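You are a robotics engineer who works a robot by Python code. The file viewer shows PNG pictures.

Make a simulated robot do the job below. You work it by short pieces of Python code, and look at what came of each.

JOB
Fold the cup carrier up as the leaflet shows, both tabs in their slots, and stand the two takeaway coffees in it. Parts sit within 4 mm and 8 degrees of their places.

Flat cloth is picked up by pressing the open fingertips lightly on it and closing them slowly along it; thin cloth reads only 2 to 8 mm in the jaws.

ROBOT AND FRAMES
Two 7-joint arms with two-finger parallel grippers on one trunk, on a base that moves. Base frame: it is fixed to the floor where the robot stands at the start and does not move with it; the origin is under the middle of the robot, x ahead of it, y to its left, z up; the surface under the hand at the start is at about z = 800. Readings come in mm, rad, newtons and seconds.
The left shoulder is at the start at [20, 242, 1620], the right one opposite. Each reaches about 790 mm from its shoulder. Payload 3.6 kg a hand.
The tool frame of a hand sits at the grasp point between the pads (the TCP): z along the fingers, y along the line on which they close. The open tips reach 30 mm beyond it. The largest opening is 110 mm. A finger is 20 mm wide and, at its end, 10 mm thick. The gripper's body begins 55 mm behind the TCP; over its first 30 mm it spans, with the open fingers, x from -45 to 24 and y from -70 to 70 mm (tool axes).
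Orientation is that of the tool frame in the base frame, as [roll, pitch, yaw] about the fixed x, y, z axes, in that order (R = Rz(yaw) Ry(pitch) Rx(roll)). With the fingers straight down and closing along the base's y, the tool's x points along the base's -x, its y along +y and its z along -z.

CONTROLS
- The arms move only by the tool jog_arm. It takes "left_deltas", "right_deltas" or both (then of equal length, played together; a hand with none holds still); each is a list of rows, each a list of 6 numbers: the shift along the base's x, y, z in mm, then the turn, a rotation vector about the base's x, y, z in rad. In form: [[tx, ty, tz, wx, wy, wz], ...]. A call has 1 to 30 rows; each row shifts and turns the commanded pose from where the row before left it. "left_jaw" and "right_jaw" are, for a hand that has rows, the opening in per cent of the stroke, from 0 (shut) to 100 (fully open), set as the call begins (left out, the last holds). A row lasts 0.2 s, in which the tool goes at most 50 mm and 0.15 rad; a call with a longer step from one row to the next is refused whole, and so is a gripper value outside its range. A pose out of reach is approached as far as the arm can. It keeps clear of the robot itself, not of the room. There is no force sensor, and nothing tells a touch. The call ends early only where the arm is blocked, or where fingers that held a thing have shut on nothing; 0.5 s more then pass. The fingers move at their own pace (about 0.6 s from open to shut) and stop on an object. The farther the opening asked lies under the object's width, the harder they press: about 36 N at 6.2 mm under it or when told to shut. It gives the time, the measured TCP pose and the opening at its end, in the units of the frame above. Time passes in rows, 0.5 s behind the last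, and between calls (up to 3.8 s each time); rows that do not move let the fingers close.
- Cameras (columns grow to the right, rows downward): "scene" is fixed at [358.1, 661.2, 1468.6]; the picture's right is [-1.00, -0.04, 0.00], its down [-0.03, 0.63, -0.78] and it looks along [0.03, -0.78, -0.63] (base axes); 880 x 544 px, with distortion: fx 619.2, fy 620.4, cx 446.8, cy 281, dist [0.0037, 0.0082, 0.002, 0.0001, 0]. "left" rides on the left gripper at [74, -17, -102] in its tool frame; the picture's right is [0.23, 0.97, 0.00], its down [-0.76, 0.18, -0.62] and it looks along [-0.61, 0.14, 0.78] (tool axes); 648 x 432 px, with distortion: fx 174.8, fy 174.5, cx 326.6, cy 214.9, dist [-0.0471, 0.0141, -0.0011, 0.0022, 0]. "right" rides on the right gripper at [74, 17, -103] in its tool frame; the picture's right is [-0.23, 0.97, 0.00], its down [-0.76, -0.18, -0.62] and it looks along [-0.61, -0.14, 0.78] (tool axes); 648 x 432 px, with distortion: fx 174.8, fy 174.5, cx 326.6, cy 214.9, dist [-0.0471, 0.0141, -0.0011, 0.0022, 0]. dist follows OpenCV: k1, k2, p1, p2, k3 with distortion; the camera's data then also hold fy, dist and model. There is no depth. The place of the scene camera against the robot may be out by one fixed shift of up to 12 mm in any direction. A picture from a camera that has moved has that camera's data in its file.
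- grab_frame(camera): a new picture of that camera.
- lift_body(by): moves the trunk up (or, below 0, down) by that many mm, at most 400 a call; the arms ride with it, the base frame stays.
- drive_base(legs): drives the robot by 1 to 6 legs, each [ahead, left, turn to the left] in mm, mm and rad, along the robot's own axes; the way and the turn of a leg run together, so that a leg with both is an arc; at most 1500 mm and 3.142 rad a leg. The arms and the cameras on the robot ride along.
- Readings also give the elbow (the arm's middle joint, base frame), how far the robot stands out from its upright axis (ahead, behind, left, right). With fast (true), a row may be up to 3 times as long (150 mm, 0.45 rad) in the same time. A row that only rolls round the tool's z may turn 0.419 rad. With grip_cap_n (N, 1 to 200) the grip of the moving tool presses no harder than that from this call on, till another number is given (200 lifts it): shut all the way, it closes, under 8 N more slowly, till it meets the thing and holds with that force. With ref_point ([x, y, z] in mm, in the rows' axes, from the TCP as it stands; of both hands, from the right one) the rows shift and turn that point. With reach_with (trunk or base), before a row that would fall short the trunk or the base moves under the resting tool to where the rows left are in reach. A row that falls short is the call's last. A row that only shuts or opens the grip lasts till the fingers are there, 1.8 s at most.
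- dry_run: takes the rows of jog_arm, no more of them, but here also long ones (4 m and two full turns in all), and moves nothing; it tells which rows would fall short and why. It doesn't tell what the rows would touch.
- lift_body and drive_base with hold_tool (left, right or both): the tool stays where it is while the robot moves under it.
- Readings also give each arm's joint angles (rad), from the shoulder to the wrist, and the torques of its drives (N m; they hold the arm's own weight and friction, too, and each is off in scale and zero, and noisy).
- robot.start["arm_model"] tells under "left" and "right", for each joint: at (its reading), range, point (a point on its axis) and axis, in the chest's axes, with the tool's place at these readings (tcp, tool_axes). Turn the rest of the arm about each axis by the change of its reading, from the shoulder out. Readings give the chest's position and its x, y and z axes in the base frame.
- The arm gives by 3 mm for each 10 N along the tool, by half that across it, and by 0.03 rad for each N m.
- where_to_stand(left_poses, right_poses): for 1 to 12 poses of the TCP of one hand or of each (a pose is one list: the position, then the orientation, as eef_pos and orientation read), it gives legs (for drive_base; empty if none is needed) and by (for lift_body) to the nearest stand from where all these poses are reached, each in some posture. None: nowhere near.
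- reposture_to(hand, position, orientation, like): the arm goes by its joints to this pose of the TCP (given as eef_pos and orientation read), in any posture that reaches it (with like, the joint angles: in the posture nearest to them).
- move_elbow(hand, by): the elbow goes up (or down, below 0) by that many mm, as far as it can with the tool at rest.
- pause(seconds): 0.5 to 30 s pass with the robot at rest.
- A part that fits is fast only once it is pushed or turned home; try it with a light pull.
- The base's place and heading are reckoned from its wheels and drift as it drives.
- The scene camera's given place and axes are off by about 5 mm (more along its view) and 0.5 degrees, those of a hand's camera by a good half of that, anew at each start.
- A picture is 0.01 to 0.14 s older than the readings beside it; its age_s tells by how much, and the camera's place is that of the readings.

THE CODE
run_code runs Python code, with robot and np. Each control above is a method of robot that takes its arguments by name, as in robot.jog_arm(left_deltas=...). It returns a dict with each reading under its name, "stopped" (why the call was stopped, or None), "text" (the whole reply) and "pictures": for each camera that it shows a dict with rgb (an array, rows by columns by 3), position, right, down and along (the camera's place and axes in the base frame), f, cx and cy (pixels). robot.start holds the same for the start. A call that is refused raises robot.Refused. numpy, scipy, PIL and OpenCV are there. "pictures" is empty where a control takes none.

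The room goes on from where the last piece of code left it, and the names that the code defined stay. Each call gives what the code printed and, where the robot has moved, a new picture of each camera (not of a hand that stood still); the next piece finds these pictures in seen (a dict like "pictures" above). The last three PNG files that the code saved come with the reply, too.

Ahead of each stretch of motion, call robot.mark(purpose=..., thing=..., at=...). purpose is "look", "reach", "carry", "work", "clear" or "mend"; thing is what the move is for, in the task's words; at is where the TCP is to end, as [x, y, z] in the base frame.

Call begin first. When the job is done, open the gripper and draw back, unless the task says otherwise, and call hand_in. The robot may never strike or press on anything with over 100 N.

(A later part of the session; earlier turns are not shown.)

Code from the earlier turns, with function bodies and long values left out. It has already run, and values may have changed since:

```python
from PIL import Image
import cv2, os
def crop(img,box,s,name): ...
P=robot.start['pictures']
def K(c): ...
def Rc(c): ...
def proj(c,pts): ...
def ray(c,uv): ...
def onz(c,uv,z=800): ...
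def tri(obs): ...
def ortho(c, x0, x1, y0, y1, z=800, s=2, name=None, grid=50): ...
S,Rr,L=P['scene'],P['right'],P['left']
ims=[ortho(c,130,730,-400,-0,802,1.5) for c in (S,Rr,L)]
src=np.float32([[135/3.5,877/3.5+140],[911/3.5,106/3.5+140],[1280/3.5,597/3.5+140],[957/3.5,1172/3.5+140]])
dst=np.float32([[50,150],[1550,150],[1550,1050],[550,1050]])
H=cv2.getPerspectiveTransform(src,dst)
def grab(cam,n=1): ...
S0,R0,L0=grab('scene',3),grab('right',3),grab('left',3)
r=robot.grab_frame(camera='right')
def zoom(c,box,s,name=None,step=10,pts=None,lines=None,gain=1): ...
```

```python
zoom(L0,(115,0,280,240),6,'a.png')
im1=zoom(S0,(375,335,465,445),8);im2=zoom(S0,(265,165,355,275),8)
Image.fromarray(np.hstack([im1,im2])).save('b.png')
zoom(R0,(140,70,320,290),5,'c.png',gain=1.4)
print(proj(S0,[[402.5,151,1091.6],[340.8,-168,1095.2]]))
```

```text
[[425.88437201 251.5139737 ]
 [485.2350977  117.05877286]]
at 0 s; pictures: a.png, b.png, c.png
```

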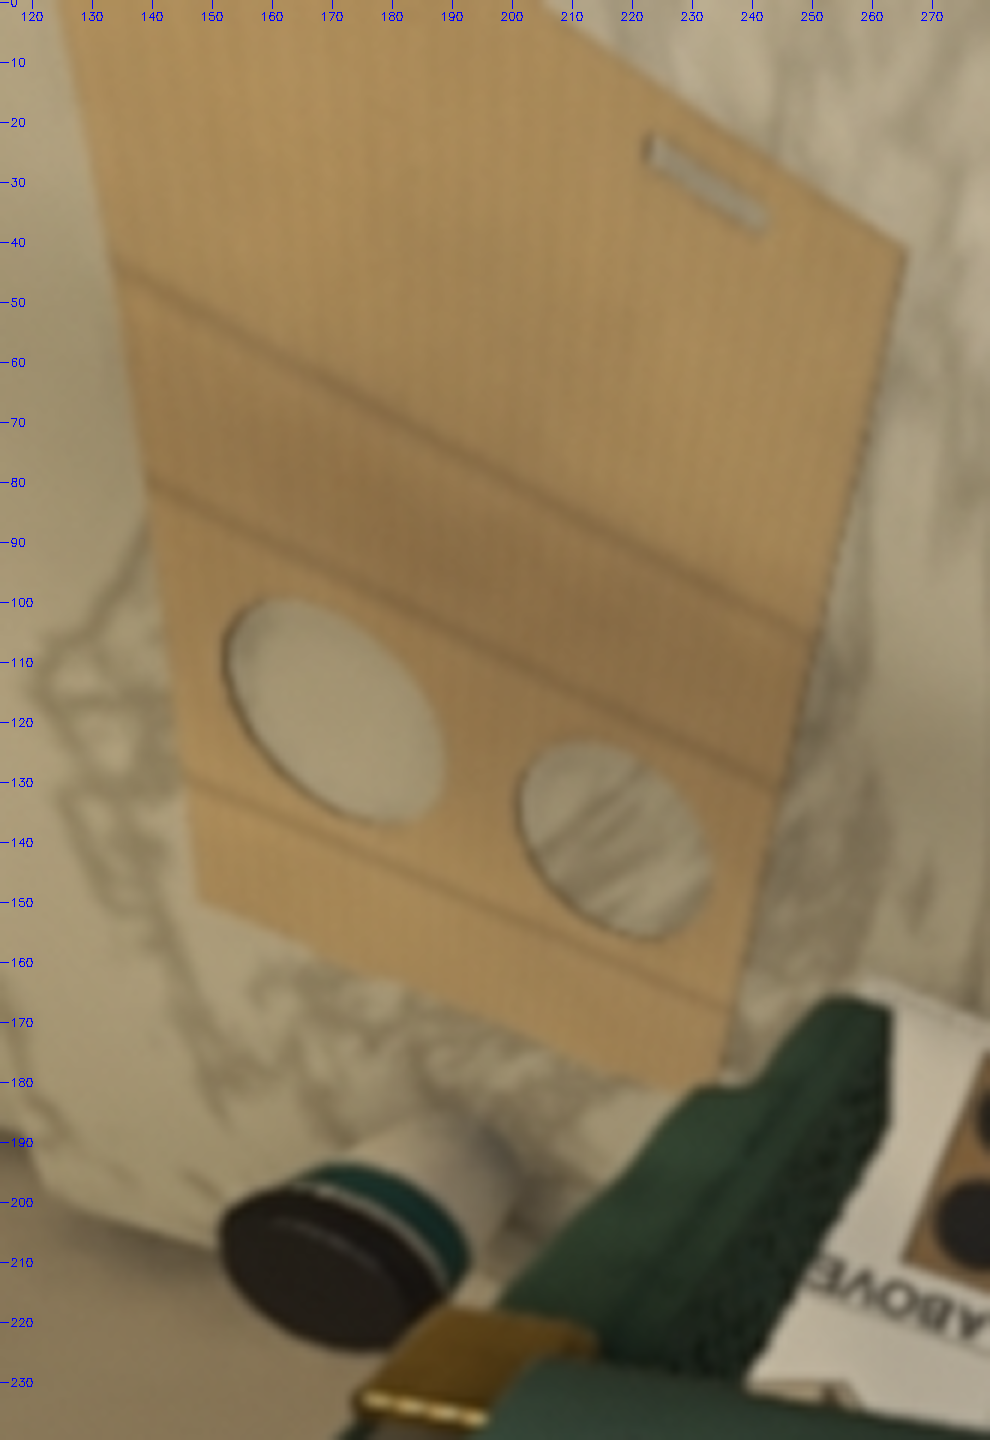

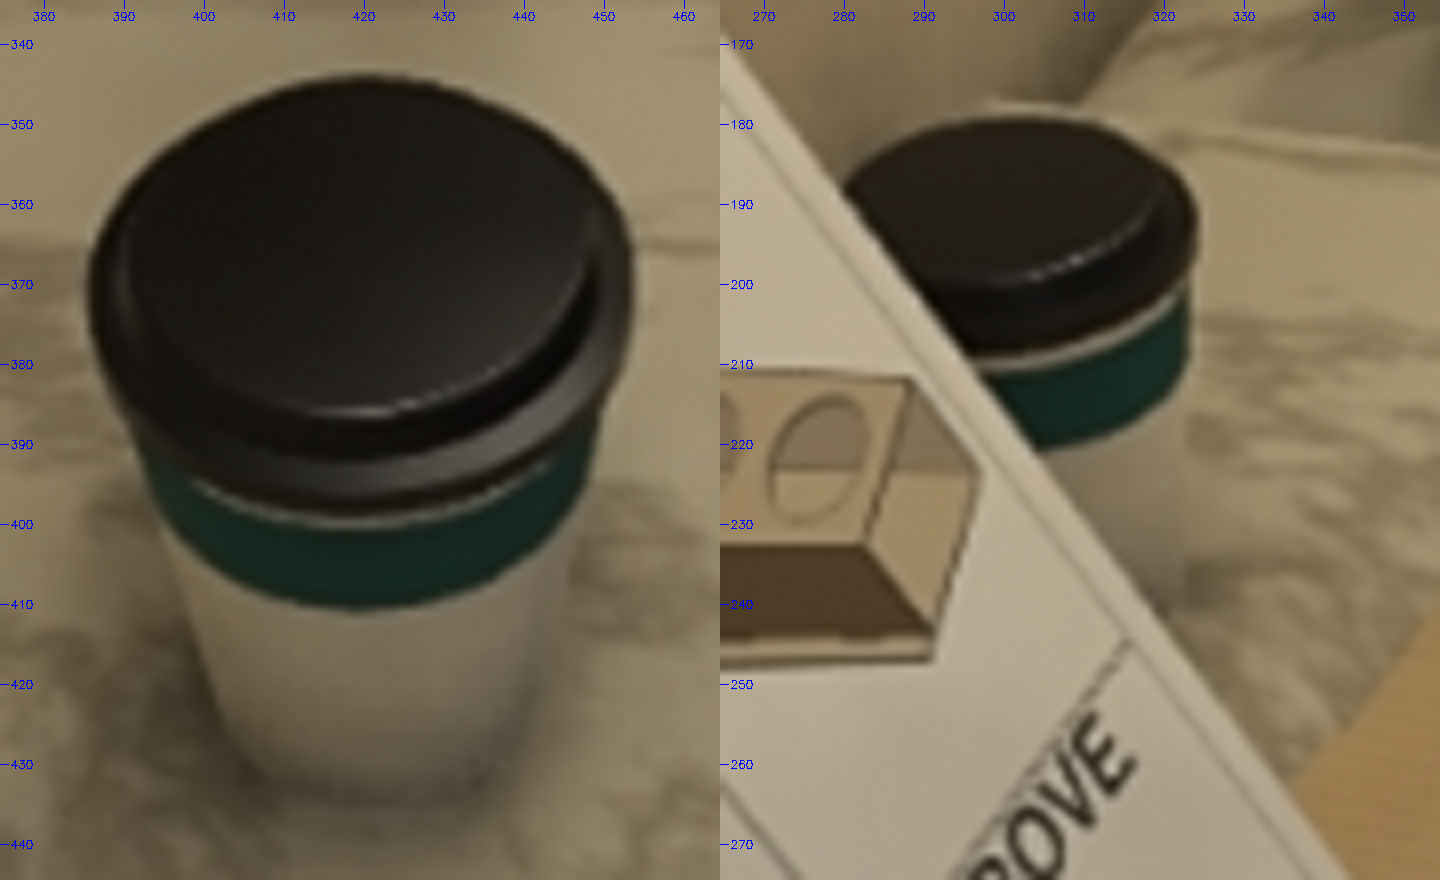

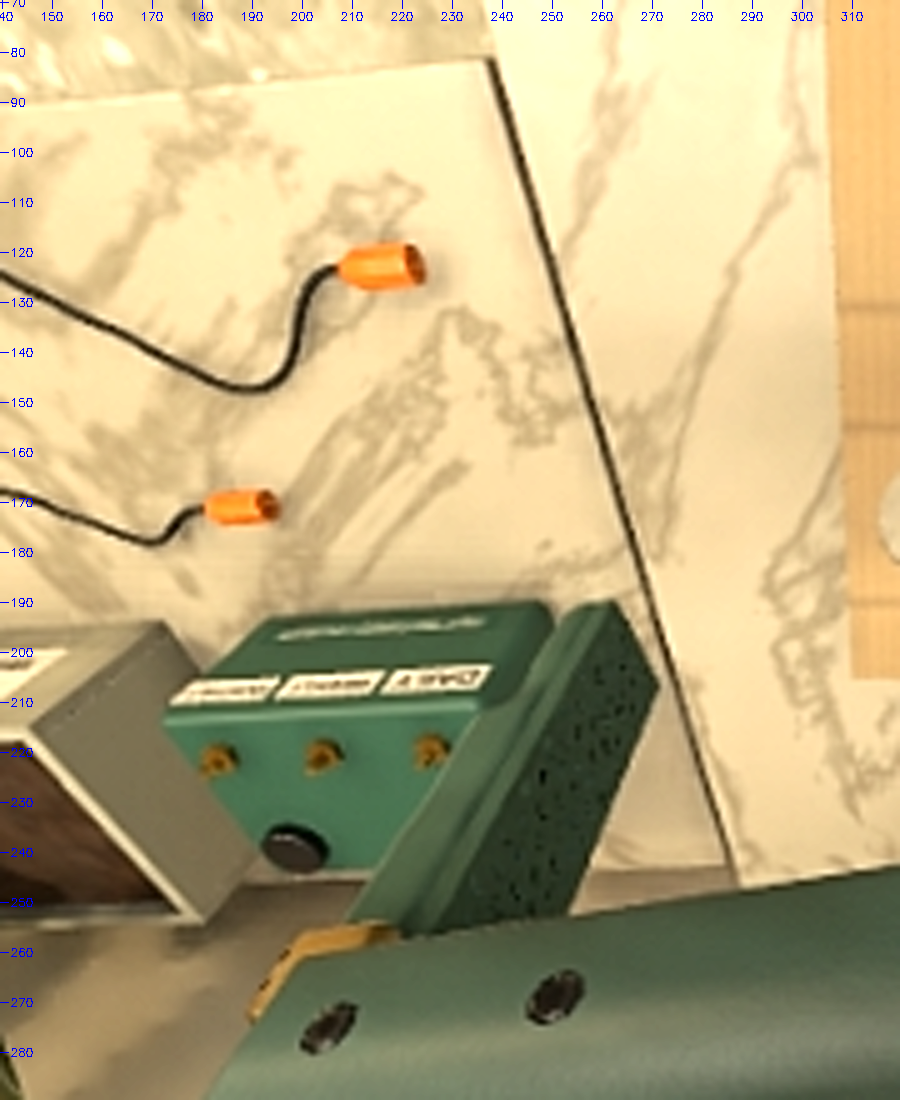

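```python
from scipy.optimize import least_squares
from scipy.spatial.transform import Rotation as Rot
def corr(c,d):
    c=dict(c);R=Rc(c)
    c['position']=np.array(c['position'])+d[:3]@R
    R2=Rot.from_rotvec(d[3:]).as_matrix()@R
    c['right'],c['down'],c['along']=R2
    return c
def pose(st,h): return np.array(st[h+'_eef_pos'],float),Rot.from_euler('xyz',st[h+'_orientation']).as_matrix()
def tp(st,h,pts):
    p,R=pose(st,h);return p+np.atleast_2d(pts)@R.T
st0=robot.start
names=['x','y','yaw','z','W','Lb','H','D','F','su','sv']
g0=np.array([372,-180,-.24,803,208,111,54,97,52,100,50.])
def bw(g,pts):
    pts=np.atleast_2d(np.array(pts,float));c,s=np.cos(g[2]),np.sin(g[2])
    if pts.shape[1]==2: pts=np.c_[pts,np.zeros(len(pts))]
    return np.c_[g[0]+c*pts[:,0]-s*pts[:,1],g[1]+s*pts[:,0]+c*pts[:,1],g[3]+pts[:,2]]
def feat(g,n):
    W,Lb,H,D,F,su,sv=g[4:11];sg=1 if n[-1]=='L' else -1
    if n[0]=='s': return bw(g,[-su,sg*sv])[0]
    u={'n':-Lb,'1':0,'2':H,'3':H+D,'f':H+D+F}[n[0]]
    return bw(g,[u,sg*W/2])[0]
OBS=[('scene',S0,{'nL':(515.2,317.7),'nR':(539.8,241.3),'fR':(373.5,213.5),'1L':(445.7,303.6),'1R':(478.7,231.6),'2L':(412.8,297),'2R':(449.5,226.6),'3L':(356.5,285.8),'3R':(399.3,218.1),'sL':(513.7,294),'sR':(526.2,258)}),
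('right',R0,{'nR':(304.4,67.4),'nL':(414.4,70.4),'1R':(306.8,130.9),'1L':(398.3,133.3),'2R':(307.8,154.5),'2L':(392.3,156.6),'3R':(309.2,189.6),'3L':(383.3,191.2),'fR':(309.8,205.1),'fL':(379.6,206.2),'sR':(332.6,77.3),'sL':(384.2,78.6)}),
('left',L0,{'nL':(265.8,41.5),'1R':(133,43),'1L':(250.7,106),'2R':(138.7,79.7),'2L':(245,131),'3R':(145.3,129),'3L':(237,168),'fR':(147.7,149.3),'sL':(232.4,30.3)})]
FIX=[('scene',S0,tp(st0,'left',[0,64,30])[0],(434,241.3),.7),('scene',S0,tp(st0,'right',[0,64,30])[0],(493,105.8),.7),
('right',R0,tp(st0,'right',[0,55,30])[0],(393.7,171.8),1.),('right',R0,tp(st0,'right',[0,-55,30])[0],(267.2,198.3),1.)]
idx={'scene':0,'left':1,'right':2}
sig=np.array([[8,8,10,.009,.009,.009],[2.5,2.5,3.5,.005,.005,.005],[2.5,2.5,3.5,.005,.005,.005]])
def resf(p):
    g=p[:11];d=p[11:].reshape(3,6);r=[(d/sig).ravel(),[(g[3]-803)/6]]
    for k,c,o in OBS:
        cc=corr(c,d[idx[k]]);r.append(((proj(cc,[feat(g,n) for n in o])-np.array(list(o.values())))/.4).ravel())
    for k,c,X,uv,s in FIX: r.append((proj(corr(c,d[idx[k]]),X)[0]-uv)/s)
    return np.concatenate(r)
np.set_printoptions(suppress=True,precision=3,linewidth=160)
def solve():
    global G,DC
    so=least_squares(resf,np.r_[g0,np.zeros(18)],x_scale='jac')
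    sd=np.sqrt(np.diag(np.linalg.inv(so.jac.T@so.jac)))
    G=so.x[:11];DC=so.x[11:].reshape(3,6)
    print({n:(round(a,3),round(b,3)) for n,a,b in zip(names,G.tolist(),sd.tolist())});print(DC,np.std(so.fun));print(so.fun[-2*len(FIX):])
solve()
def C(k,c): return corr(c,DC[idx[k]])
s,l,r_=C('scene',S0),C('left',L0),C('right',R0)
print('cupA top',tri([(s,(419.5,365.3)),(l,(354.8,153))]))
print('cupB top',tri([(s,(300,189.5)),(l,(169.5,213.5))]))
print('cupA rim',onz(s,[(385.4,371),(453.8,369)],900),'bottom',onz(s,[(421,435),(402,420),(442,420)],800))
print('leaflet',tri([(s,(369.3,309.5)),(l,(258.5,162))]),onz(r_,[(562,176.5),(390,228)],800))
print('green',onz(r_,[(248,189.5),(193,193)],800),onz(s,[(366,178),(420,183)],800),'plugs',onz(r_,[(216,123),(188,171)],808))
print('table',onz(r_,[(226,30),(237.5,81),(287,247),(500,2)],800))
```

```text
{'x': (378.187, 1.052), 'y': (-180.833, 1.25), 'yaw': (-0.248, 0.003), 'z': (803.215, 2.032), 'W': (208.403, 0.963), 'Lb': (112.391, 0.708), 'H': (55.278, 0.525), 'D': (98.888, 0.747), 'F': (52.739, 0.736), 'su': (98.717, 0.65), 'sv': (49.798, 0.423)}
[[-6.635  4.202 12.963  0.008  0.004 -0.003]
 [-2.223 -2.428 -4.498 -0.006 -0.003  0.002]
 [ 0.857  1.713  3.296  0.005 -0.003  0.001]] 0.6196569300499929
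[ 0.697 -0.307 -0.647  0.091 -0.53   0.492  0.495 -0.435]
cupA top (array([422.3, 142.7, 900. ]), array([2.1, 2.1]))
cupB top (array([ 659.9, -248.5,  903.1]), array([1.6, 1.6]))
cupA rim [[464.564 152.768 900.   ]
 [382.55  146.105 900.   ]] bottom [[423.427 169.503 800.   ]
 [450.164 146.987 800.   ]
 [397.79  144.752 800.   ]]
leaflet (array([523.7, -62. , 803.3]), array([0.8, 0.8])) [[617.626 364.125 800.   ]
 [706.033 -99.137 800.   ]]
green [[ 462.877 -489.767  800.   ]
 [ 435.549 -655.212  800.   ]] [[ 588.99  -470.596  800.   ]
 [ 474.574 -454.707  800.   ]] plugs [[ 288.657 -471.593  808.   ]
 [ 371.144 -613.431  808.   ]]
table [[ 163.935 -371.848  800.   ]
 [ 232.296 -389.403  800.   ]
 [ 718.629 -470.286  800.   ]
 [ 239.265   73.854  800.   ]]
at 0 s; pictures: none, as the robot has not moved
```

```python
AM=robot.start['arm_model']
def fk(h,q,chest):
    m=AM[h];R=np.eye(3);t=np.zeros(3);ax=[];pt=[]
    for i in range(7):
        a=R@np.array(m['axis'][i]);a/=np.linalg.norm(a);p=R@np.array(m['point'][i])+t
        ax.append(a);pt.append(p+chest)
        Ri=Rot.from_rotvec(a*(q[i]-m['at'][i])).as_matrix()
        R=Ri@R;t=Ri@(t-p)+p
    return R@np.array(m['tcp'])+t+chest,R@np.array(m['tool_axes']).T,np.array(ax),np.array(pt)
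def ik(h,q,p,R,chest,it=60):
    q=np.array(q,float);rg=np.array(AM[h]['range'])
    for k in range(it):
        pp,RR,ax,pt=fk(h,q,chest)
        e=np.r_[(p-pp)/300,Rot.from_matrix(R@RR.T).as_rotvec()]
        if np.linalg.norm(e)<1e-4:break
        J=np.r_[np.cross(ax,pp-pt).T/300,ax.T]
        w=np.clip(np.minimum(q-rg[:,0],rg[:,1]-q)/.4,.05,1)
        dq=w*((J*w).T@np.linalg.solve((J*w)@(J*w).T+1e-4*np.eye(6),e))
        dq*=min(1,.2/abs(dq).max());q=np.clip(q+dq,rg[:,0],rg[:,1])
    return q,np.linalg.norm(e),pt
Z=np.array([0,0,1.]);rad=np.radians
def frame():
    return np.array([G[0],G[1],G[3]]),np.array([np.cos(G[2]),np.sin(G[2]),0]),np.array([-np.sin(G[2]),np.cos(G[2]),0])
O,U,V=frame()
def ev(a): return np.cos(rad(a))*U+np.sin(rad(a))*Z
def nv(a): return ev(a+90)
def Rxz(x,z): return np.array([x,np.cross(z,x),z]).T
def grip1(th,n=27):
    return O+(G[6]+G[7]/2)*ev(th)+n*nv(th)-95.5*V,Rxz(-ev(th),-nv(th))
AL=22
def grip2(t1,t2,t3,back=0,s=21,v=-106):
    ph=t1+t2+t3;a=rad(AL);z=V*np.cos(a)+ev(ph)*np.sin(a);x=-ev(ph)*np.cos(a)+V*np.sin(a)
    return O+G[6]*ev(t1)+G[7]*ev(t1+t2)+s*ev(ph)+v*V-back*z,Rxz(x,z)
def holdL(up=0):
    z=-(V+Z)/2**.5;x=(V-Z)/2**.5
    return O-47*U+94*V+up*Z-30*z-10*x,Rxz(x,z)
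def interp(A,B,n):
    w=Rot.from_matrix(B[1]@A[1].T).as_rotvec()
    return [(A[0]+(B[0]-A[0])*t,Rot.from_rotvec(w*t).as_matrix()@A[1]) for t in np.linspace(0,1,n+1)[1:]]
def sim(h,q,keys,chest,show=True):
    cur=fk(h,q,chest)[:2]
    for nm,k in keys:
        worst=0
        for p,R in interp(cur,k,10):
            q,e,pt=ik(h,q,p,R,chest);worst=max(worst,e)
        cur=k
        if show: print(f'{nm:14s}',q.round(2),round(worst,3),'elb',pt[3].round(),'wr',pt[5].round())
    return q
for zc in (1400,1330,1270):
    print('---',zc);ch=np.array([.7,-.7,zc])
    sim('left',st0['left_joint angles'],[('hold',holdL())],ch)
    keys=[('g1 %d'%t,grip1(t)) for t in (0,35,72)]+[('g2 pre',grip2(62,0,0,50))]+[('g2 %d %d %d'%t,grip2(*t)) for t in [(62,0,0),(90,0,0),(90,45,5),(90,55,35),(90,72,63),(90,85,75),(90,90,90),(105,70,110)]]
    sim('right',st0['right_joint angles'],keys,ch)
# gripper body size
p,R=pose(st0,'right')
for uv in [(110,412),(636,420),(175,303),(508,268),(165,322)]:
    d=ray(r_,uv)[0]@R;o=(r_['position']-p)@R
    print(uv,o+d*(22-o[0])/d[0])
p,R=pose(st0,'left')
for uv,y in [((538.5,73),-5),((524.5,90),-5),((516,52),-25),((389,136),20),((388,104),20),((406,120),70),((460,120),70),((397,65),0),((472,65),0)]:
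    d=ray(s,uv)[0]@R;o=(s['position']-p)@R
    print(uv,o+d*(y-o[1])/d[1])
```

```text
--- 1400
hold           [ 0.53 -0.17 -0.64  0.44  1.49 -1.16 -1.54] 0.0 elb [ 194.  170. 1149.] wr [392.  66. 966.]
g1 0           [ 0.5   0.12 -0.03  0.73  0.55 -1.46  0.6 ] 0.0 elb [ 195. -278. 1142.] wr [ 456. -299. 1020.]
g1 35          [-0.05  0.16 -0.1   1.57  0.2  -1.09  0.74] 0.0 elb [  33. -289. 1091.] wr [ 317. -264. 1041.]
g1 72          [-0.34 -0.35  0.35  1.59 -1.14  0.17  0.8 ] 0.0 elb [ -51. -145. 1111.] wr [ 186. -231.  970.]
g2 pre         [ 0.52  0.45 -0.34  0.06 -1.5   2.39  0.37] 0.189 elb [ 158. -377. 1154.] wr [ 304. -497.  933.]
g2 62 0 0      [ 0.56  0.38 -0.4   0.06 -1.41  2.32  0.41] 0.183 elb [ 174. -358. 1153.] wr [ 332. -459.  933.]
g2 90 0 0      [ 0.42  0.35  0.24  0.21 -2.53  2.83 -0.47] 0.121 elb [ 175. -355. 1152.] wr [ 302. -459.  914.]
g2 90 45 5     [ 0.46  0.43 -1.42  0.18 -1.36  2.86 -1.68] 0.056 elb [ 155. -347. 1138.] wr [ 279. -447.  896.]
g2 90 55 35    [ 0.49  0.34 -1.78  0.03 -1.09  2.72 -2.29] 0.093 elb [ 157. -319. 1129.] wr [ 285. -433.  896.]
g2 90 72 63    [ 0.41  0.31 -2.38  0.03 -0.12  2.25 -2.67] 0.239 elb [ 121. -319. 1114.] wr [ 241. -421.  871.]
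g2 90 85 75    [ 0.35  0.31 -2.49  0.03  0.23  2.01 -2.96] 0.259 elb [ 103. -320. 1108.] wr [ 211. -419.  859.]
g2 90 90 90    [ 0.38  0.34 -0.52  0.03 -1.57  1.84 -3.  ] 0.278 elb [ 155. -333. 1132.] wr [ 239. -439.  877.]
g2 105 70 110  [-0.19  0.56 -0.32  1.08 -1.33  1.28 -2.9 ] 0.419 elb [  -3. -401. 1131.] wr [ 187. -423.  914.]
--- 1330
hold           [ 0.39 -0.02 -0.68  1.04  1.43 -1.4  -1.07] 0.0 elb [ 160.  216. 1051.] wr [392.  66. 966.]
g1 0           [ 0.41  0.07  0.08  1.13  0.63 -1.88  0.74] 0.0 elb [ 171. -268. 1057.] wr [ 456. -299. 1020.]
g1 35          [-0.07  0.14 -0.05  1.82  0.32 -1.38  0.75] 0.0 elb [  29. -284. 1020.] wr [ 317. -264. 1041.]
g1 72          [-0.47 -0.07  0.02  1.9  -0.83 -0.31  0.97] 0.0 elb [ -95. -222. 1040.] wr [ 186. -231.  970.]
g2 pre         [ 0.45  0.55 -0.51  0.36 -1.17  2.26  0.58] 0.044 elb [ 188. -378. 1103.] wr [ 333. -510.  891.]
g2 62 0 0      [ 0.39  0.47 -0.26  0.54 -1.29  2.08  0.77] 0.036 elb [ 153. -376. 1080.] wr [ 356. -466.  895.]
g2 90 0 0      [ 0.08  0.54 -0.18  1.   -1.27  2.07  0.39] 0.0 elb [  72. -397. 1063.] wr [ 309. -454.  907.]
g2 90 45 5     [ 0.01  0.62 -0.33  1.08 -1.5   2.24 -0.69] 0.0 elb [  50. -416. 1071.] wr [ 279. -447.  896.]
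g2 90 55 35    [-0.03  0.67 -0.33  1.19 -1.61  2.08 -1.24] 0.0 elb [  41. -428. 1079.] wr [ 279. -447.  915.]
g2 90 72 63    [-0.16  0.66 -0.22  1.34 -1.67  1.75 -1.75] 0.0 elb [   7. -428. 1078.] wr [ 252. -440.  925.]
g2 90 85 75    [-0.24  0.61 -0.15  1.36 -1.68  1.56 -2.1 ] 0.0 elb [ -12. -416. 1072.] wr [ 230. -434.  914.]
g2 90 90 90    [-0.29  0.55 -0.08  1.38 -1.67  1.44 -2.39] 0.0 elb [ -28. -405. 1067.] wr [ 213. -430.  909.]
g2 105 70 110  [-0.39  0.51 -0.    1.47 -1.63  1.36 -2.61] 0.0 elb [ -56. -396. 1068.] wr [ 187. -423.  914.]
--- 1270
hold           [ 0.36  0.01 -0.65  1.31  1.44 -1.59 -0.81] 0.0 elb [153. 228. 987.] wr [392.  66. 966.]
g1 0           [ 0.41  0.01  0.18  1.35  0.7  -2.19  0.84] 0.0 elb [ 172. -249.  996.] wr [ 456. -299. 1020.]
g1 35          [-0.03  0.11 -0.01  1.99  0.43 -1.64  0.77] 0.0 elb [  40. -275.  959.] wr [ 317. -264. 1041.]
g1 72          [-0.49  0.08 -0.09  2.13 -0.58 -0.6   0.96] 0.0 elb [-101. -264.  982.] wr [ 186. -231.  970.]
g2 pre         [ 0.29  0.76 -0.59  0.86 -0.73  1.88  0.86] 0.0 elb [ 112. -445. 1050.] wr [ 336. -509.  878.]
g2 62 0 0      [ 0.28  0.74 -0.57  1.03 -0.66  1.65  0.99] 0.0 elb [ 110. -441. 1045.] wr [ 356. -466.  895.]
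g2 90 0 0      [ 0.05  0.82 -0.45  1.32 -0.74  1.72  0.48] 0.0 elb [  57. -462. 1050.] wr [ 309. -454.  907.]
g2 90 45 5     [-0.06  0.83 -0.43  1.39 -1.11  1.94 -0.48] 0.0 elb [  34. -465. 1051.] wr [ 279. -447.  896.]
g2 90 55 35    [-0.09  0.87 -0.39  1.47 -1.3   1.84 -1.03] 0.0 elb [  29. -473. 1058.] wr [ 279. -447.  915.]
g2 90 72 63    [-0.24  0.86 -0.27  1.6  -1.42  1.55 -1.57] 0.0 elb [  -1. -474. 1060.] wr [ 252. -440.  925.]
g2 90 85 75    [-0.32  0.8  -0.2   1.62 -1.46  1.37 -1.91] 0.0 elb [ -23. -463. 1052.] wr [ 230. -434.  914.]
g2 90 90 90    [-0.39  0.74 -0.12  1.65 -1.47  1.26 -2.19] 0.0 elb [ -41. -451. 1045.] wr [ 213. -430.  909.]
g2 105 70 110  [-0.5   0.7  -0.03  1.73 -1.46  1.17 -2.41] 0.0 elb [ -70. -442. 1046.] wr [ 187. -423.  914.]
(110, 412) [ 22.    -49.714 -99.398]
(636, 420) [ 22.     50.95  -99.775]
(175, 303) [ 22.    -52.932 -73.862]
(508, 268) [ 22.     54.567 -75.205]
(165, 322) [ 22.    -51.837 -80.303]
(538.5, 73) [  95.85    -5.    -116.314]
(524.5, 90) [ 84.049  -5.    -99.722]
(516, 52) [  74.873  -25.    -128.629]
(389, 136) [-45.208  20.    -62.159]
(388, 104) [-44.074  20.    -94.67 ]
(406, 120) [ -22.034   70.    -102.267]
(460, 120) [  24.619   70.    -103.031]
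(397, 65) [ -36.131    0.    -124.088]
(472, 65) [  33.537    0.    -124.932]
at 0 s; pictures: none, as the robot has not moved
```

```python
ch=np.array([.7,-.7,1270.])
def sim(h,q,keys,chest):
    cur=fk(h,q,chest)[:2]
    for nm,k in keys:
        worst=0
        for p,R in interp(cur,k,10):
            q,e,pt=ik(h,q,p,R,chest);worst=max(worst,e)
        cur=k;p,R,ax,pt=fk(h,q,chest);a6=ax[5]*(-np.sign(ax[5]@R[:,2]))
        print(f'{nm:14s}',q.round(2),round(worst,3),'elb',pt[3].round(),'wr',pt[5].round(),'a6',a6.round(2),'low',round(lowest(h,p,R)))
    return q
import itertools
def hull(h):
    sg=1 if h=='right' else -1
    pts=list(itertools.product([-24,24],[-58,58],[-55,-103]))+list(itertools.product([-45],[-25,25],[-60,-95]))
    pts+=[(x,sg*y,z) for x,z in [(97,-116),(84,-98),(75,-130)] for y in (3,36)]
    pts+=[(40*np.cos(a),40*np.sin(a),z) for a in np.arange(0,6.28,.3) for z in (-110,-190,-215)]
    return np.array(pts,float)
def lowest(h,p,R): return (p+hull(h)@R.T)[:,2].min()
sim('left',st0['left_joint angles'],[('hold',holdL())],ch)
keys=[('g1 %d'%t,grip1(t)) for t in (0,35,72)]+[('g2 pre',grip2(62,0,0,40))]+[('g2 %d %d %d'%t,grip2(*t)) for t in [(62,0,0),(90,0,0),(110,0,0),(90,45,0),(90,78,0),(90,80,45),(90,83,70),(90,90,90),(105,70,110),(70,105,65)]]
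sim('right',st0['right_joint angles'],keys,ch)
CMD={h:pose(st0,h) for h in ('left','right')}
def rows(h,poses):
    out=[];p,R=CMD[h]
    for p2,R2 in poses:
        out.append(np.r_[p2-p,Rot.from_matrix(R2@R.T).as_rotvec()].tolist());p,R=p2,R2
    return out
def ease(n):
    t=np.arange(1,n+1)/n
    v=np.minimum(1,np.minimum(t-.5/n,1-t+.5/n)/.25+.15);return np.cumsum(v)/v.sum()
def line(A,B,n):
    w=Rot.from_matrix(B[1]@A[1].T).as_rotvec()
    return [(A[0]+(B[0]-A[0])*t,Rot.from_rotvec(w*t).as_matrix()@A[1]) for t in ease(n)]
LOG=[]
def report(r):
    global ST
    ST=r;LOG.append(r);print('t',r['clock'],'stopped',r['stopped'],'chest',r['chest position'],'base',r['robot x, y, heading'])
    for h in ('left','right'):
        p,R=pose(r,h)
        print(h,p,'err',(p-CMD[h][0]).round(1),Rot.from_matrix(R@CMD[h][1].T).as_rotvec().round(3),'w',r[h+'_gripper_width'],'q',np.round(r[h+'_joint angles'],2),'tq',r[h+'_joint torques'])
def go(left=None,right=None,dry=False,**kw):
    a={}
    if left and right:
        n=max(len(left),len(right));left=left+[left[-1]]*(n-len(left));right=right+[right[-1]]*(n-len(right))
    if left:a['left_deltas']=rows('left',left)
    if right:a['right_deltas']=rows('right',right)
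    if dry:
        r=robot.dry_run(**a);print(r['text']);return r
    r=robot.jog_arm(**a,**kw)
    if left:CMD['left']=left[-1]
    if right:CMD['right']=right[-1]
    report(r);return r
TL=holdL(290);g=grip1(0);TR=(g[0]+Z*(1120-g[0][2]),g[1])
print(TL[0],TR[0])
go(line(CMD['left'],TL,17),line(CMD['right'],TR,17),dry=True)
```

```text
hold           [ 0.36  0.01 -0.65  1.31  1.44 -1.59 -0.81] 0.0 elb [153. 228. 987.] wr [392.  66. 966.] a6 [-0.6   0.06  0.8 ] low 841
g1 0           [ 0.41  0.01  0.18  1.35  0.7  -2.19  0.84] 0.0 elb [ 172. -249.  996.] wr [ 456. -299. 1020.] a6 [-0.48  0.72  0.5 ] low 885
g1 35          [-0.03  0.11 -0.01  1.99  0.43 -1.64  0.77] 0.0 elb [  40. -275.  959.] wr [ 317. -264. 1041.] a6 [-0.61  0.79  0.06] low 917
g1 72          [-0.49  0.08 -0.09  2.13 -0.58 -0.6   0.96] 0.0 elb [-101. -264.  982.] wr [ 186. -231.  970.] a6 [-0.55  0.65 -0.52] low 855
g2 pre         [ 0.29  0.76 -0.6   0.9  -0.71  1.83  0.88] 0.0 elb [ 111. -445. 1050.] wr [ 340. -501.  882.] a6 [-0.89  0.01 -0.46] low 828
g2 62 0 0      [ 0.28  0.74 -0.58  1.03 -0.65  1.65  0.98] 0.0 elb [ 111. -442. 1046.] wr [ 356. -466.  895.] a6 [-0.85  0.01 -0.53] low 842
g2 90 0 0      [ 0.05  0.83 -0.46  1.32 -0.73  1.72  0.48] 0.0 elb [  58. -463. 1051.] wr [ 309. -454.  907.] a6 [-0.82 -0.12 -0.56] low 845
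g2 110 0 0     [-0.08  0.85 -0.42  1.42 -0.86  1.81  0.07] 0.0 elb [  30. -469. 1054.] wr [ 275. -446.  901.] a6 [-0.81 -0.25 -0.52] low 830
g2 90 45 0     [-0.06  0.83 -0.44  1.39 -1.07  1.93 -0.4 ] 0.0 elb [  33. -465. 1050.] wr [ 276. -446.  893.] a6 [-0.78 -0.41 -0.47] low 823
g2 90 78 0     [-0.06  0.81 -0.49  1.32 -1.3   1.94 -1.02] 0.0 elb [  33. -458. 1043.] wr [ 263. -443.  869.] a6 [-0.74 -0.57 -0.34] low 814
g2 90 80 45    [-0.18  0.84 -0.34  1.51 -1.4   1.63 -1.51] 0.0 elb [   9. -469. 1054.] wr [ 254. -441.  904.] a6 [-0.65 -0.65 -0.4 ] low 815
g2 90 83 70    [-0.3   0.82 -0.23  1.61 -1.44  1.42 -1.82] 0.0 elb [ -16. -467. 1055.] wr [ 236. -436.  915.] a6 [-0.63 -0.64 -0.43] low 823
g2 90 90 90    [-0.39  0.75 -0.13  1.65 -1.46  1.25 -2.19] 0.0 elb [ -41. -452. 1046.] wr [ 213. -430.  909.] a6 [-0.67 -0.58 -0.46] low 818
g2 105 70 110  [-0.5   0.7  -0.03  1.73 -1.45  1.16 -2.41] 0.0 elb [ -69. -443. 1047.] wr [ 187. -423.  914.] a6 [-0.68 -0.53 -0.5 ] low 820
g2 70 105 65   [-0.2   0.81 -0.28  1.51 -1.45  1.47 -1.81] 0.0 elb [   5. -463. 1049.] wr [ 256. -441.  907.] a6 [-0.65 -0.64 -0.41] low 815
[ 359.155  -64.465 1121.499] [ 456.278 -299.106 1120.   ]
every row is in reach
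at 0 s; pictures: scene
```

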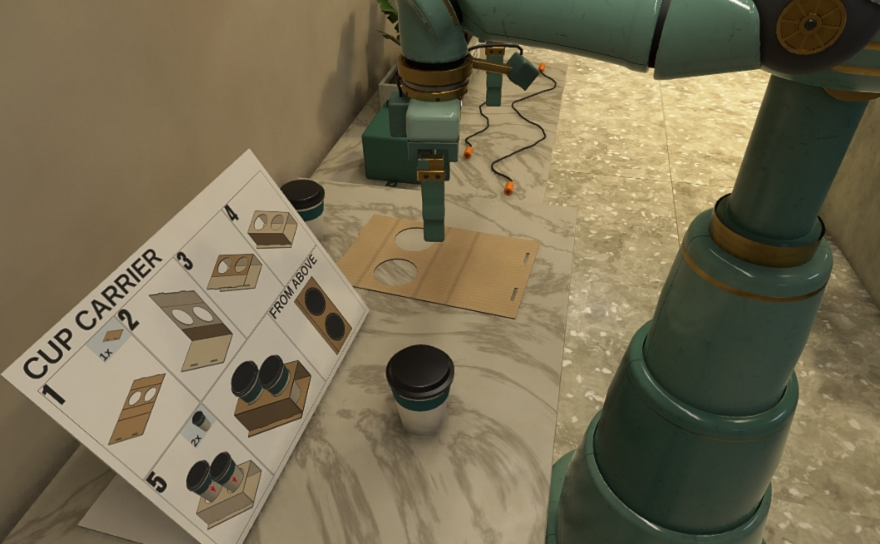

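```python
robot.mark(purpose='reach',thing='cup carrier',at=grip1(0)[0].round().tolist())
r1=go(line(CMD['left'],TL,17),line(CMD['right'],TR,17),left_jaw=25,right_jaw=42)
def resync(r,hs=('left','right')):
    for h in hs: CMD[h]=pose(r,h)
if r1['stopped'] is None:
    r2=robot.lift_body(by=-210);resync(r2);report(r2)
```

```text
t 3.9 stopped None chest [0.8, -0.7, 1619.9] base [-0.6, -3.3, 0.001]
left [ 358.9  -63.3 1121.4] err [-0.3  1.2 -0.1] [ 0.005  0.001 -0.003] w 27.0 q [ 0.39 -0.02 -0.68  1.04  1.43 -1.4  -1.06] tq [12.28, -4.45, 1.72, 5.6, 0.53, 0.28, 0.08]
right [ 456.1 -298.2 1119.8] err [-0.2  0.9 -0.2] [-0.     0.006  0.005] w 46.7 q [ 0.41  0.07  0.09  1.13  0.63 -1.88  0.73] tq [14.89, 1.83, 0.34, 5.99, 0.05, -0.1, -0.02]
t 7.0 stopped None chest [8.6, 0.2, 1409.6] base [-0.6, -3.3, 0.001]
left [360.  -62.8 912.3] err [0. 0. 0.] [0. 0. 0.] w 27.0 q [ 0.43  0.03 -0.78  1.09  1.48 -1.35 -1.03] tq [12.27, -4.5, 2.19, 5.11, 0.66, 0.42, 0.02]
right [ 455.4 -298.4  909.7] err [0. 0. 0.] [0. 0. 0.] w 46.7 q [ 0.43 -0.07  0.32  1.18  0.42 -1.89  0.58] tq [15.14, 1.21, -0.87, 5.44, -0.03, 0.1, 0.02]
at 7 s; pictures: scene, right, left
```

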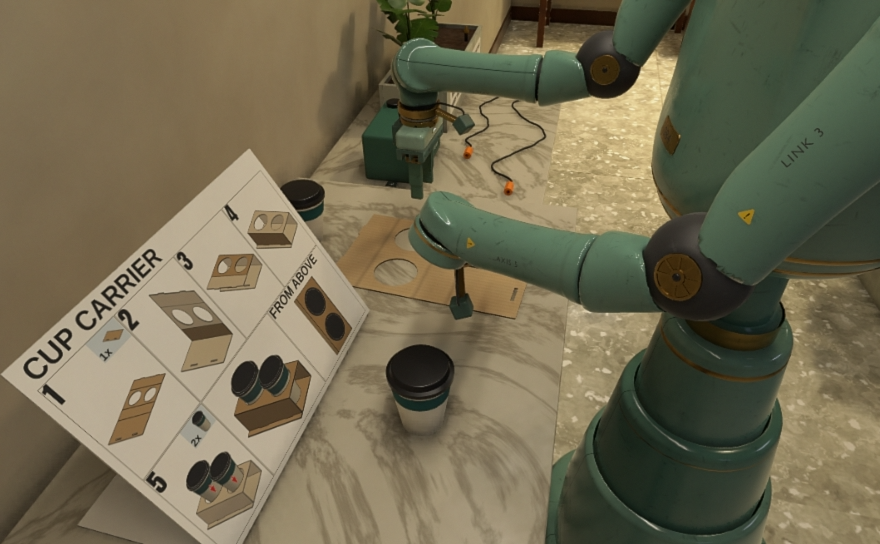

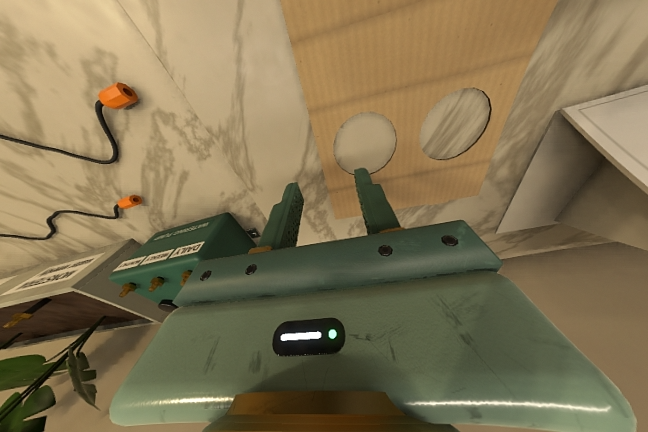

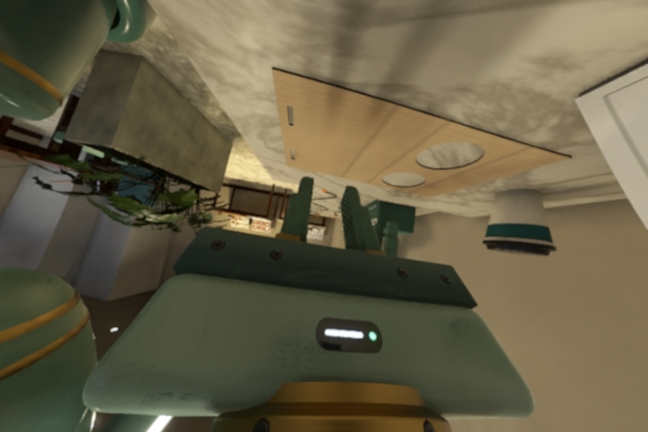

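```python
S1,R1,L1=grab('scene',3),grab('right',3),grab('left',3);st1=r2
R1a,L1a,S1a=[r1['pictures'][k] for k in ('right','left','scene')]
from scipy.ndimage import map_coordinates, gaussian_filter
names=['x','y','yaw','z','W','Lb','H','D','F','su','sv','hr','hv','hu','sl','sw','th']
G=np.r_[G[:11],37.5,49.7,104.7,33,6,3]
def edges(g):
    W,Lb,H,D,F,su,sv,hr,hv,hu,sl,sw,th=g[4:17];E={}
    ls=lambda a,b,n:bw(g,np.linspace(a,b,n+2)[1:-1])
    E['near']=ls([-Lb,-W/2],[-Lb,W/2],30)
    E['L']=ls([-Lb,W/2],[H+D+F,W/2],50);E['R']=ls([-Lb,-W/2],[H+D+F,-W/2],50)
    E['Lm']=ls([-Lb,W/2,-th/2],[H+D+F,W/2,-th/2],50)
    for n,u in (('c1',0),('c2',H),('c3',H+D)):E[n]=ls([u,-W/2],[u,W/2],20)
    E['far']=bw(g,[[H+D+F,v] for v in (-98,-92,-86,-80,-74,-25,-15,-5,5,15,25,74,80,86,92,98)])
    a=np.linspace(0,2*np.pi,37)[:-1]
    for n,sg in (('hL',1),('hR',-1)):
        E[n]=bw(g,np.c_[hu+hr*np.cos(a),sg*hv+hr*np.sin(a)])
    return E
def outline(g):
    E=edges(g);W,Lb,H,D,F,su,sv,hr,hv,hu,sl,sw,th=g[4:17]
    o=[bw(g,[[-Lb,-W/2],[-Lb,W/2],[H+D+F,W/2],[H+D+F,-W/2],[-Lb,-W/2]])]+[E[k] for k in ('c1','c2','c3','hL','hR')]
    for sg in (1,-1): o.append(bw(g,[[-su+a*sw/2,sg*sv+b*sl/2] for a,b in ((1,1),(1,-1),(-1,-1),(-1,1),(1,1))]))
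    return o
zoom(C('right',R1),(265,0,570,240),5,'a.png',lines=outline(G),pts=tp(st1,'right',[[a,b*23.3,30] for a in (-10,10) for b in (-1,1)]))
zoom(C('left',L1),(255,50,585,260),5,'b.png',lines=outline(G),pts=tp(st1,'left',[[a,b*13.5,30] for a in (-10,10) for b in (-1,1)]))
ln=[]
for h in ('left','right'):
    p,R,ax,pt=fk(h,st1[h+'_joint angles'],np.array(st1['chest position']));a6=ax[5]*(-np.sign(ax[5]@R[:,2]))
    ln+=[[p,pt[5],pt[4]],[pt[5],pt[5]+50*a6]];print(h,p,a6)
zoom(C('scene',S1),(370,20,680,330),4,'c.png',lines=ln,gain=1.3)
```

```text
Traceback (most recent call last):
  File "code9", line 3, in <module>
    R1a,L1a,S1a=[r1['pictures'][k] for k in ('right','left','scene')]
                 ~~~~~~~~~~~~~~^^^
KeyError: 'right'
at 7 s; pictures: none, as the robot has not moved
```

```python
print(r1['pictures'].keys())
from scipy.ndimage import map_coordinates, gaussian_filter
names=['x','y','yaw','z','W','Lb','H','D','F','su','sv','hr','hv','hu','sl','sw','th']
G=np.r_[G[:11],37.5,49.7,104.7,33,6,3]
def edges(g):
    W,Lb,H,D,F,su,sv,hr,hv,hu,sl,sw,th=g[4:17];E={}
    ls=lambda a,b,n:bw(g,np.linspace(a,b,n+2)[1:-1])
    E['near']=ls([-Lb,-W/2],[-Lb,W/2],30)
    E['L']=ls([-Lb,W/2],[H+D+F,W/2],50);E['R']=ls([-Lb,-W/2],[H+D+F,-W/2],50)
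    E['Lm']=ls([-Lb,W/2,-th/2],[H+D+F,W/2,-th/2],50)
    for n,u in (('c1',0),('c2',H),('c3',H+D)):E[n]=ls([u,-W/2],[u,W/2],20)
    E['far']=bw(g,[[H+D+F,v] for v in (-98,-92,-86,-80,-74,-25,-15,-5,5,15,25,74,80,86,92,98)])
    a=np.linspace(0,2*np.pi,37)[:-1]
    for n,sg in (('hL',1),('hR',-1)):
        E[n]=bw(g,np.c_[hu+hr*np.cos(a),sg*hv+hr*np.sin(a)])
    return E
def outline(g):
    E=edges(g);W,Lb,H,D,F,su,sv,hr,hv,hu,sl,sw,th=g[4:17]
    o=[bw(g,[[-Lb,-W/2],[-Lb,W/2],[H+D+F,W/2],[H+D+F,-W/2],[-Lb,-W/2]])]+[E[k] for k in ('c1','c2','c3','hL','hR')]
    for sg in (1,-1): o.append(bw(g,[[-su+a*sw/2,sg*sv+b*sl/2] for a,b in ((1,1),(1,-1),(-1,-1),(-1,1),(1,1))]))
    return o
zoom(C('right',R1),(265,0,570,240),5,'a.png',lines=outline(G),pts=tp(st1,'right',[[a,b*23.3,30] for a in (-10,10) for b in (-1,1)]))
zoom(C('left',L1),(255,50,585,260),5,'b.png',lines=outline(G),pts=tp(st1,'left',[[a,b*13.5,30] for a in (-10,10) for b in (-1,1)]))
ln=[]
for h in ('left','right'):
    p,R,ax,pt=fk(h,st1[h+'_joint angles'],np.array(st1['chest position']));a6=ax[5]*(-np.sign(ax[5]@R[:,2]))
    ln+=[[p,pt[5],pt[4]],[pt[5],pt[5]+50*a6]];print(h,p,a6)
zoom(C('scene',S1),(370,20,680,330),4,'c.png',lines=ln,gain=1.3)
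print(st1['text'])
```

```text
dict_keys([])
left [369.817 -63.737 920.29 ] [-0.493 -0.056  0.868]
right [ 467.059 -298.197  920.737] [-0.3    0.816  0.494]
clock: 7.0
left_eef_pos: [360.0, -62.8, 912.3]
left_orientation: [-3.139, 0.781, 1.322]
left_gripper_width: 27.0
left_joint angles: [0.426, 0.031, -0.78, 1.091, 1.477, -1.347, -1.028]
left_joint torques: [12.27, -4.5, 2.19, 5.11, 0.66, 0.42, 0.02]
left_elbow: [168.4, 231.2, 1126.3]
right_eef_pos: [455.4, -298.4, 909.7]
right_orientation: [3.141, -0.004, 2.899]
right_gripper_width: 46.7
right_joint angles: [0.431, -0.07, 0.316, 1.18, 0.419, -1.89, 0.585]
right_joint torques: [15.14, 1.21, -0.87, 5.44, -0.03, 0.1, 0.02]
right_elbow: [179.3, -229.7, 1133.3]
trunk travel left (down, up): [-523.0, 240.0]
robot x, y, heading: [-0.6, -3.3, 0.001]
stands out: [508.0, 270.0, 309.0, 359.0]
chest position: [8.6, 0.2, 1409.6]
chest axes: [[0.9998, 0.0, -0.0214], [0.0, 1.0, 0.0002], [0.0214, -0.0002, 0.9998]]
at 7 s; pictures: a.png, b.png, c.png
```

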